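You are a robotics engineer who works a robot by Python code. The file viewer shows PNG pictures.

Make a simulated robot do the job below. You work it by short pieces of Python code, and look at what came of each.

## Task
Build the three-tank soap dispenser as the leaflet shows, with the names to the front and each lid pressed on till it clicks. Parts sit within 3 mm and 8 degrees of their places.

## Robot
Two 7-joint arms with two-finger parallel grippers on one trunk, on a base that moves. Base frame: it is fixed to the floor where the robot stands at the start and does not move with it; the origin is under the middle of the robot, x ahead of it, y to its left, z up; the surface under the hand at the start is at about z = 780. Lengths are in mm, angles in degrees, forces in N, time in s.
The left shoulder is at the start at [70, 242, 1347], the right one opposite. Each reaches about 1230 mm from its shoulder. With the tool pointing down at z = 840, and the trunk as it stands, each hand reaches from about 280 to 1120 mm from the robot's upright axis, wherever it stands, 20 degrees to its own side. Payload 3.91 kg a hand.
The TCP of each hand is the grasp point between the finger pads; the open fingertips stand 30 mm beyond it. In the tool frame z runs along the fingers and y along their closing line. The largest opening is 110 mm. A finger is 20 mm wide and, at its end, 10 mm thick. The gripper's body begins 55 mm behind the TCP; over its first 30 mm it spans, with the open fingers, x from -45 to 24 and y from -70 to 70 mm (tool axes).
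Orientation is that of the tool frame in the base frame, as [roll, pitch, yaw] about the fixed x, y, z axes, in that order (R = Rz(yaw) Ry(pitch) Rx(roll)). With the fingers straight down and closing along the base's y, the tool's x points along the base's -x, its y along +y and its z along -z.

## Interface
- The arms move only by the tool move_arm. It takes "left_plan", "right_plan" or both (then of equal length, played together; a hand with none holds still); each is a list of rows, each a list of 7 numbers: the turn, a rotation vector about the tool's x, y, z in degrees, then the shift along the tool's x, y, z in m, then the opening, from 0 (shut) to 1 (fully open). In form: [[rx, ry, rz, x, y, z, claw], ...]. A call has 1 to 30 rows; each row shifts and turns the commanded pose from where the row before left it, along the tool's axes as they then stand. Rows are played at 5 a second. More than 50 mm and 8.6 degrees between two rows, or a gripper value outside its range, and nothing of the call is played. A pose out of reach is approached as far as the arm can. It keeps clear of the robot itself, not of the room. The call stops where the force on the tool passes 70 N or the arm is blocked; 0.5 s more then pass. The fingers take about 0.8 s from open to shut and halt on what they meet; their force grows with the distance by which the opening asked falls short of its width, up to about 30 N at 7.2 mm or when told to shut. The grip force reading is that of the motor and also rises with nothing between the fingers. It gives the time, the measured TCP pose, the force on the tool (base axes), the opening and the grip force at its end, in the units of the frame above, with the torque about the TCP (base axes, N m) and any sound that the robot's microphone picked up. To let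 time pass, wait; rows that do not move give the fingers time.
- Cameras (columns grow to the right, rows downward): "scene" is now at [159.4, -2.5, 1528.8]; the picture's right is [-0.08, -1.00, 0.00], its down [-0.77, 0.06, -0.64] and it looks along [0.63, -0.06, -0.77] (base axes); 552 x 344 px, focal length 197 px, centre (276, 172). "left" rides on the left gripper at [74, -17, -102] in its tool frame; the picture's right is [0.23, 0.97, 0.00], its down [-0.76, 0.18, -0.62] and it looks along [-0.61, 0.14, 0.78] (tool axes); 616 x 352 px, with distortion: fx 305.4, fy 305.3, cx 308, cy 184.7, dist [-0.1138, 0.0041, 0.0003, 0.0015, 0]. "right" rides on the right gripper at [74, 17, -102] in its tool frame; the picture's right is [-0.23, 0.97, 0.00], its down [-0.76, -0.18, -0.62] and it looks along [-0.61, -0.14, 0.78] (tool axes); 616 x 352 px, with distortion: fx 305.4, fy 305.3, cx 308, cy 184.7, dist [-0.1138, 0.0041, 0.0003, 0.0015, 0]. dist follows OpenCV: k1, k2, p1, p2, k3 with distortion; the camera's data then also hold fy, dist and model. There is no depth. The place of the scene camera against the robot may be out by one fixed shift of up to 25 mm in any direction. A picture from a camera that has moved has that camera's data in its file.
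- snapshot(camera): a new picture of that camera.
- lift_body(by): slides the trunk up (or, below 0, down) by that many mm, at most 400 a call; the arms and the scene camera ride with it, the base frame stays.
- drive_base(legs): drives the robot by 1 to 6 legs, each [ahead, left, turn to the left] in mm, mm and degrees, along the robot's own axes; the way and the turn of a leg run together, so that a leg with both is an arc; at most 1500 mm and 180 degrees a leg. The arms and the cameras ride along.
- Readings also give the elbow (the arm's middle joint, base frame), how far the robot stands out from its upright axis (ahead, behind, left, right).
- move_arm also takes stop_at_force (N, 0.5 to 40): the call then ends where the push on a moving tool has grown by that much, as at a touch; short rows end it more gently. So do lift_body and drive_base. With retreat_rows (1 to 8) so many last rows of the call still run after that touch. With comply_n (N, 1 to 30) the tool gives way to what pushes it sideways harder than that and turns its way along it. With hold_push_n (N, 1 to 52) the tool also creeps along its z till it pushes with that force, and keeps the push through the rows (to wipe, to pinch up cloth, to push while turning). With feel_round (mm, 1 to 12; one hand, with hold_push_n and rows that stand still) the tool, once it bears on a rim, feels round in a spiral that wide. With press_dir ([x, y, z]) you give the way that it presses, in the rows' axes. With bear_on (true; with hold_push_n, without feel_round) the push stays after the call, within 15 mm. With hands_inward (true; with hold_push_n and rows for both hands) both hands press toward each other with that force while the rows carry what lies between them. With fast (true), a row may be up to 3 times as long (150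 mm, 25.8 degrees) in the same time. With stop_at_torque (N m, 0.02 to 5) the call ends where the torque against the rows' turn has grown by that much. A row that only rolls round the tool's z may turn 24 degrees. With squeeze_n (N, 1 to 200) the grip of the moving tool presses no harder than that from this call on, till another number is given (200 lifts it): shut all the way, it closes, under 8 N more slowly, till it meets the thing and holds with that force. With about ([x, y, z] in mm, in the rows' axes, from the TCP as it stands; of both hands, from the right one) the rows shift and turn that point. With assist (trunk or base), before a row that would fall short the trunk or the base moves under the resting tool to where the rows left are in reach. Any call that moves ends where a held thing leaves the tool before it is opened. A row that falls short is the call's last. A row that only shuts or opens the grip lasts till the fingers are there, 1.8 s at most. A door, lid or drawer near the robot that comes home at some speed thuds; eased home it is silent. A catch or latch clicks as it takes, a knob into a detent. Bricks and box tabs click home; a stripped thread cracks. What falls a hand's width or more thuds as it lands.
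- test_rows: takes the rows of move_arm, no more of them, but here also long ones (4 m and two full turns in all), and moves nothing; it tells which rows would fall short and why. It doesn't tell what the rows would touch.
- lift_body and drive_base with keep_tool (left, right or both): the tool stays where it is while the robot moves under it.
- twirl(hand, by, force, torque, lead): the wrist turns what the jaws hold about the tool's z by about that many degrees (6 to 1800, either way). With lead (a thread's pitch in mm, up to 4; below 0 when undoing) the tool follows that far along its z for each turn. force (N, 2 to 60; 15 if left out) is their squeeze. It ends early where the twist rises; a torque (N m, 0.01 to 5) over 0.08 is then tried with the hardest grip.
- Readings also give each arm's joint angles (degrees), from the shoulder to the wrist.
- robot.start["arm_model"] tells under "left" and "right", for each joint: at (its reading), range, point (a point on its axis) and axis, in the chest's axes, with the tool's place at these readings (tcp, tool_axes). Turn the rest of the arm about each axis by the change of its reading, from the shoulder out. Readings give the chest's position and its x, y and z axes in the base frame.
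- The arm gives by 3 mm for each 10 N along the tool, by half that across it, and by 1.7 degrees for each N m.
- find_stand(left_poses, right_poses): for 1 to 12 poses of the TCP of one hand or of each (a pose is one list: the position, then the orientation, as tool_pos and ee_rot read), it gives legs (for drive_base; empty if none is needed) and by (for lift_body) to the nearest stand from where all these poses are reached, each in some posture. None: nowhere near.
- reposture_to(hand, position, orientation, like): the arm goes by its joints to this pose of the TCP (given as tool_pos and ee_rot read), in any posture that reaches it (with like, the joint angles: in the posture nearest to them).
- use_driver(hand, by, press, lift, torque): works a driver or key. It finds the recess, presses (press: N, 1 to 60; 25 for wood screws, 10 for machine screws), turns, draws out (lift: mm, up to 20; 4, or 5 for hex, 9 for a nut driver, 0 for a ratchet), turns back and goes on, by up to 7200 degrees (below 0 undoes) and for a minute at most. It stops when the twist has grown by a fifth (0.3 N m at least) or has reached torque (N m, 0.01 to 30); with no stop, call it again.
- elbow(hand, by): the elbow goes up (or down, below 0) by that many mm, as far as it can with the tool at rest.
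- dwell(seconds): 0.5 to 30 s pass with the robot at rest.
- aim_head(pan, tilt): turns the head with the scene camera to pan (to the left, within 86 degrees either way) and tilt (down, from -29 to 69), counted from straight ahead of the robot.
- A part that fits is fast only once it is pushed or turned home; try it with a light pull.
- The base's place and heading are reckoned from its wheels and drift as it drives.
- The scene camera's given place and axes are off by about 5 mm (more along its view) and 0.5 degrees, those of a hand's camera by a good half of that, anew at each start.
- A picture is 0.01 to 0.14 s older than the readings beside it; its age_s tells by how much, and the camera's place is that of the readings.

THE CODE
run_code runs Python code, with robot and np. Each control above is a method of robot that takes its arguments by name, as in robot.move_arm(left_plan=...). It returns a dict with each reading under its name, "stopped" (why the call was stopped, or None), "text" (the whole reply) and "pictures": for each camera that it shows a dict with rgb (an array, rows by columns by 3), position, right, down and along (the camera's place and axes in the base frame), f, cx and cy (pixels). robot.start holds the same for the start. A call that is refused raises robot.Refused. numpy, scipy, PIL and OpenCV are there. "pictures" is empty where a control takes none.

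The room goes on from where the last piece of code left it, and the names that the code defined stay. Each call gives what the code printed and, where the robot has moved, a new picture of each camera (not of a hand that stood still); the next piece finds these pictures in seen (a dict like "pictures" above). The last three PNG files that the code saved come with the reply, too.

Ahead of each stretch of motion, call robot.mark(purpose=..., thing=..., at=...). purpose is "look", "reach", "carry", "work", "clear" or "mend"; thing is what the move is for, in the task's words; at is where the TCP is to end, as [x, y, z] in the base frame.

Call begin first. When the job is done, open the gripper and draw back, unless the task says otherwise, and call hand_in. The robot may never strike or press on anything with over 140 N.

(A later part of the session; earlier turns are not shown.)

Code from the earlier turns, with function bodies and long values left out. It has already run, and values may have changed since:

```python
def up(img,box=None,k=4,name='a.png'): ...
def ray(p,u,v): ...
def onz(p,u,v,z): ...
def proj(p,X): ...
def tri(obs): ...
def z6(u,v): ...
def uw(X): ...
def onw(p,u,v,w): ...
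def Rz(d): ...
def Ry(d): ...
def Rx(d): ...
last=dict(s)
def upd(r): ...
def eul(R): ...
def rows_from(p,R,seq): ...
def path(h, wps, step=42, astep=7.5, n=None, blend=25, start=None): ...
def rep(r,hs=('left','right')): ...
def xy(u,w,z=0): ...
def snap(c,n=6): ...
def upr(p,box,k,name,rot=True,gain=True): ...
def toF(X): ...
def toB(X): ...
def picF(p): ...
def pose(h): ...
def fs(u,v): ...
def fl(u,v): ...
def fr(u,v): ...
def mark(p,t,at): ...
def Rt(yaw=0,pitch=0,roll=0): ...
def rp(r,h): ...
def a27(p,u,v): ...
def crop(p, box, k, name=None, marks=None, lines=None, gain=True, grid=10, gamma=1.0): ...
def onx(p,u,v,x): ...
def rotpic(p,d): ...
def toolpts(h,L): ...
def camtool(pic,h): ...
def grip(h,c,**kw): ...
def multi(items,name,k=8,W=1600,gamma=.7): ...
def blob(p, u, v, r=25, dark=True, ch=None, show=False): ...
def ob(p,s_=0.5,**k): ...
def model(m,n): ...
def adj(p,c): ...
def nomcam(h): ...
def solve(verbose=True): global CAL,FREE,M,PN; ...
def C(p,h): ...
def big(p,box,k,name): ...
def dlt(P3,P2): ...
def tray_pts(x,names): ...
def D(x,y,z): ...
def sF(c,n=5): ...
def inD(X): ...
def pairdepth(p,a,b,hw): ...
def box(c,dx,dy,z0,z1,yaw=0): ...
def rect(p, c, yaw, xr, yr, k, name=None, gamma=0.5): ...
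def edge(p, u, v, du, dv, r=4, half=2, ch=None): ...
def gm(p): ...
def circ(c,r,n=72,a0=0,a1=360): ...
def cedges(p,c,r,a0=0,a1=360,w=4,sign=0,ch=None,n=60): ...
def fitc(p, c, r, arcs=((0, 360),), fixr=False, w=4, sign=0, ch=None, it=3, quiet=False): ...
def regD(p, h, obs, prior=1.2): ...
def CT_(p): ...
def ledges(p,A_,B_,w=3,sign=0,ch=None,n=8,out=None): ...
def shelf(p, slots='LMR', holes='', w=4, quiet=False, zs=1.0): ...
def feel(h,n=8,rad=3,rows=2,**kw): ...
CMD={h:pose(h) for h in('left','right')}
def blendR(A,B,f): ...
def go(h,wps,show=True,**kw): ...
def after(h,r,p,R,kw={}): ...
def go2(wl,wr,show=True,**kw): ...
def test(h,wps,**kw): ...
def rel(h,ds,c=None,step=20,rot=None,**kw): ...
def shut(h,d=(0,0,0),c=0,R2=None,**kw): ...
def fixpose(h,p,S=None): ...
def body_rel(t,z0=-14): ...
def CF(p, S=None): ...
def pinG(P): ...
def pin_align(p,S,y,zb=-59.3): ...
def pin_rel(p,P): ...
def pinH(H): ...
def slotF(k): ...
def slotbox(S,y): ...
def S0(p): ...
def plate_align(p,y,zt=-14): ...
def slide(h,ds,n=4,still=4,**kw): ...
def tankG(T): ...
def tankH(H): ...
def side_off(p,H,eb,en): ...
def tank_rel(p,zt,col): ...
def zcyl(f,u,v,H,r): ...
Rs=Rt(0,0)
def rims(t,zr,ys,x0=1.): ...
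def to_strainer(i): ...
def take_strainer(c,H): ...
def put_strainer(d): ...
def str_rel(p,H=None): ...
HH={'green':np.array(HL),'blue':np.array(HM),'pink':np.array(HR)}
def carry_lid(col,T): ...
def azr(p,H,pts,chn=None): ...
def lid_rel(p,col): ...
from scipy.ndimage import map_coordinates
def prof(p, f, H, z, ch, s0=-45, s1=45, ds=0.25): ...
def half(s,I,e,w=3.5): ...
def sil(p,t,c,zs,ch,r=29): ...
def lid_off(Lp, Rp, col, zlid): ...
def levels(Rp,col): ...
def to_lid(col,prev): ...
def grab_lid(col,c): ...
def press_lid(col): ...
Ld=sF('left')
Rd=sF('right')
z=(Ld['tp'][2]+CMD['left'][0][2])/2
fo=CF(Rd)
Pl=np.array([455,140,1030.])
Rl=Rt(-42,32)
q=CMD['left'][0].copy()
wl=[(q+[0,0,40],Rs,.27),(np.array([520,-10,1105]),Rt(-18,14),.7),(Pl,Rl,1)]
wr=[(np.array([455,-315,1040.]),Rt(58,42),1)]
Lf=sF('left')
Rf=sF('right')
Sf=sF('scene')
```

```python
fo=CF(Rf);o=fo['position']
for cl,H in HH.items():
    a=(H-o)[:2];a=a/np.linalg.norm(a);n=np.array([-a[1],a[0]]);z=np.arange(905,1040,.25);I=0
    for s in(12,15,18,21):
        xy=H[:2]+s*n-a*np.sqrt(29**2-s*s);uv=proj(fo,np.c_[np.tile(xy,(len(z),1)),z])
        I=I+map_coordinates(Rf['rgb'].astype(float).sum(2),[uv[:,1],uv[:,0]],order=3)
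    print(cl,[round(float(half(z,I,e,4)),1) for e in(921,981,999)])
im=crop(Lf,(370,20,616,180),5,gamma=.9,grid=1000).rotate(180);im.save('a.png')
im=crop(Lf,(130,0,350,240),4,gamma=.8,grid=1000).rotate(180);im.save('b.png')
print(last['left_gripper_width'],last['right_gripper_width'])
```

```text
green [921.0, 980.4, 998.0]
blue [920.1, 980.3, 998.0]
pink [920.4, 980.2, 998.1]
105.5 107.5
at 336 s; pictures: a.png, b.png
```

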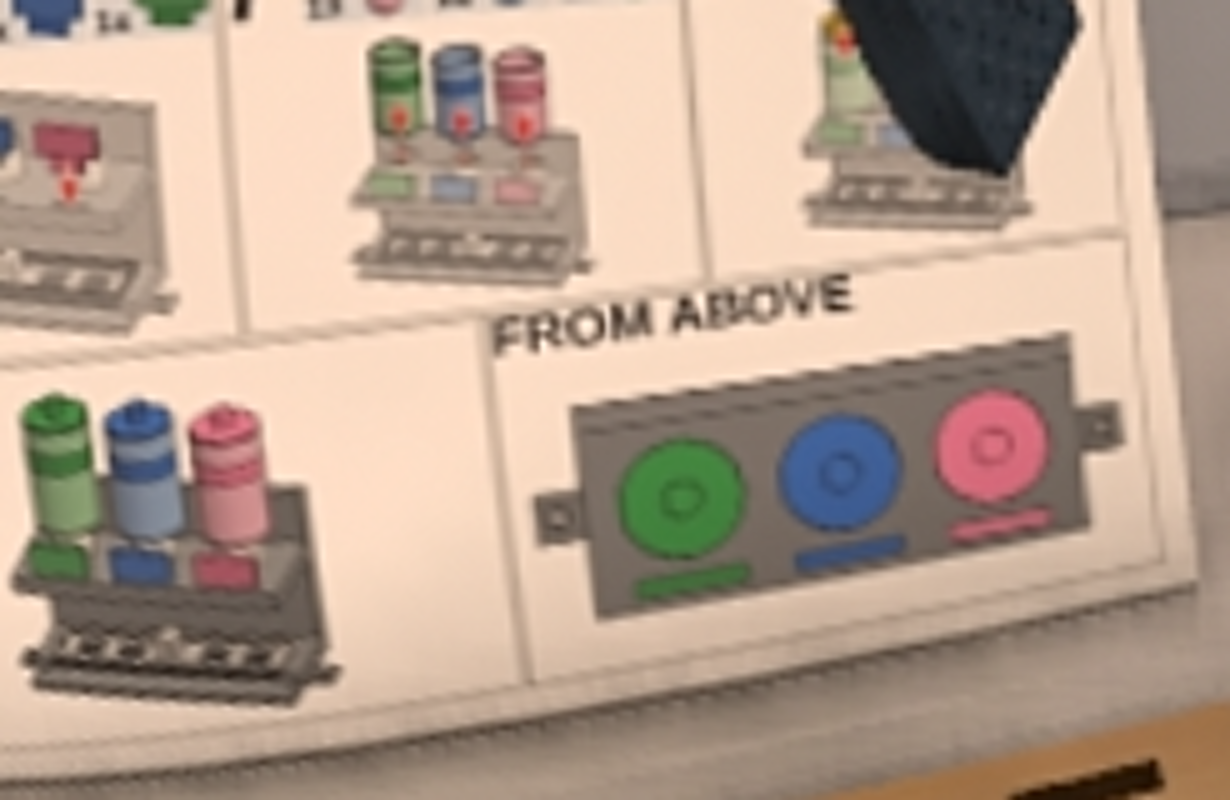

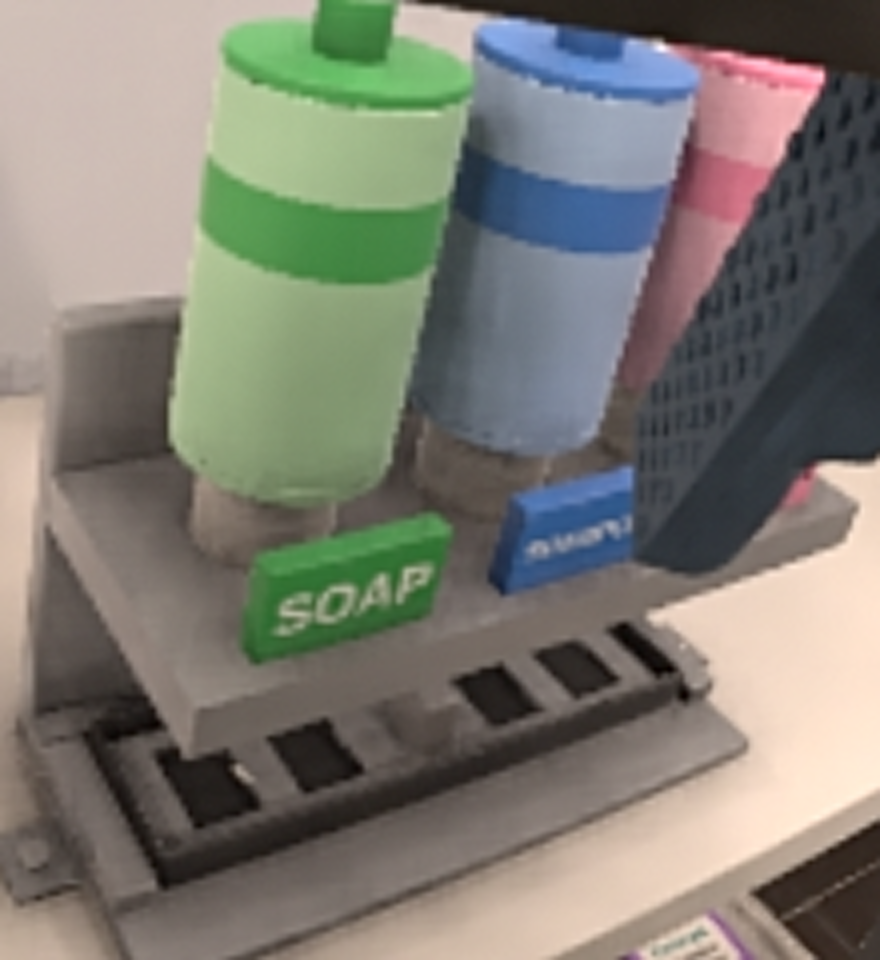

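Request:
hand_in()

```text
Handed in.
```

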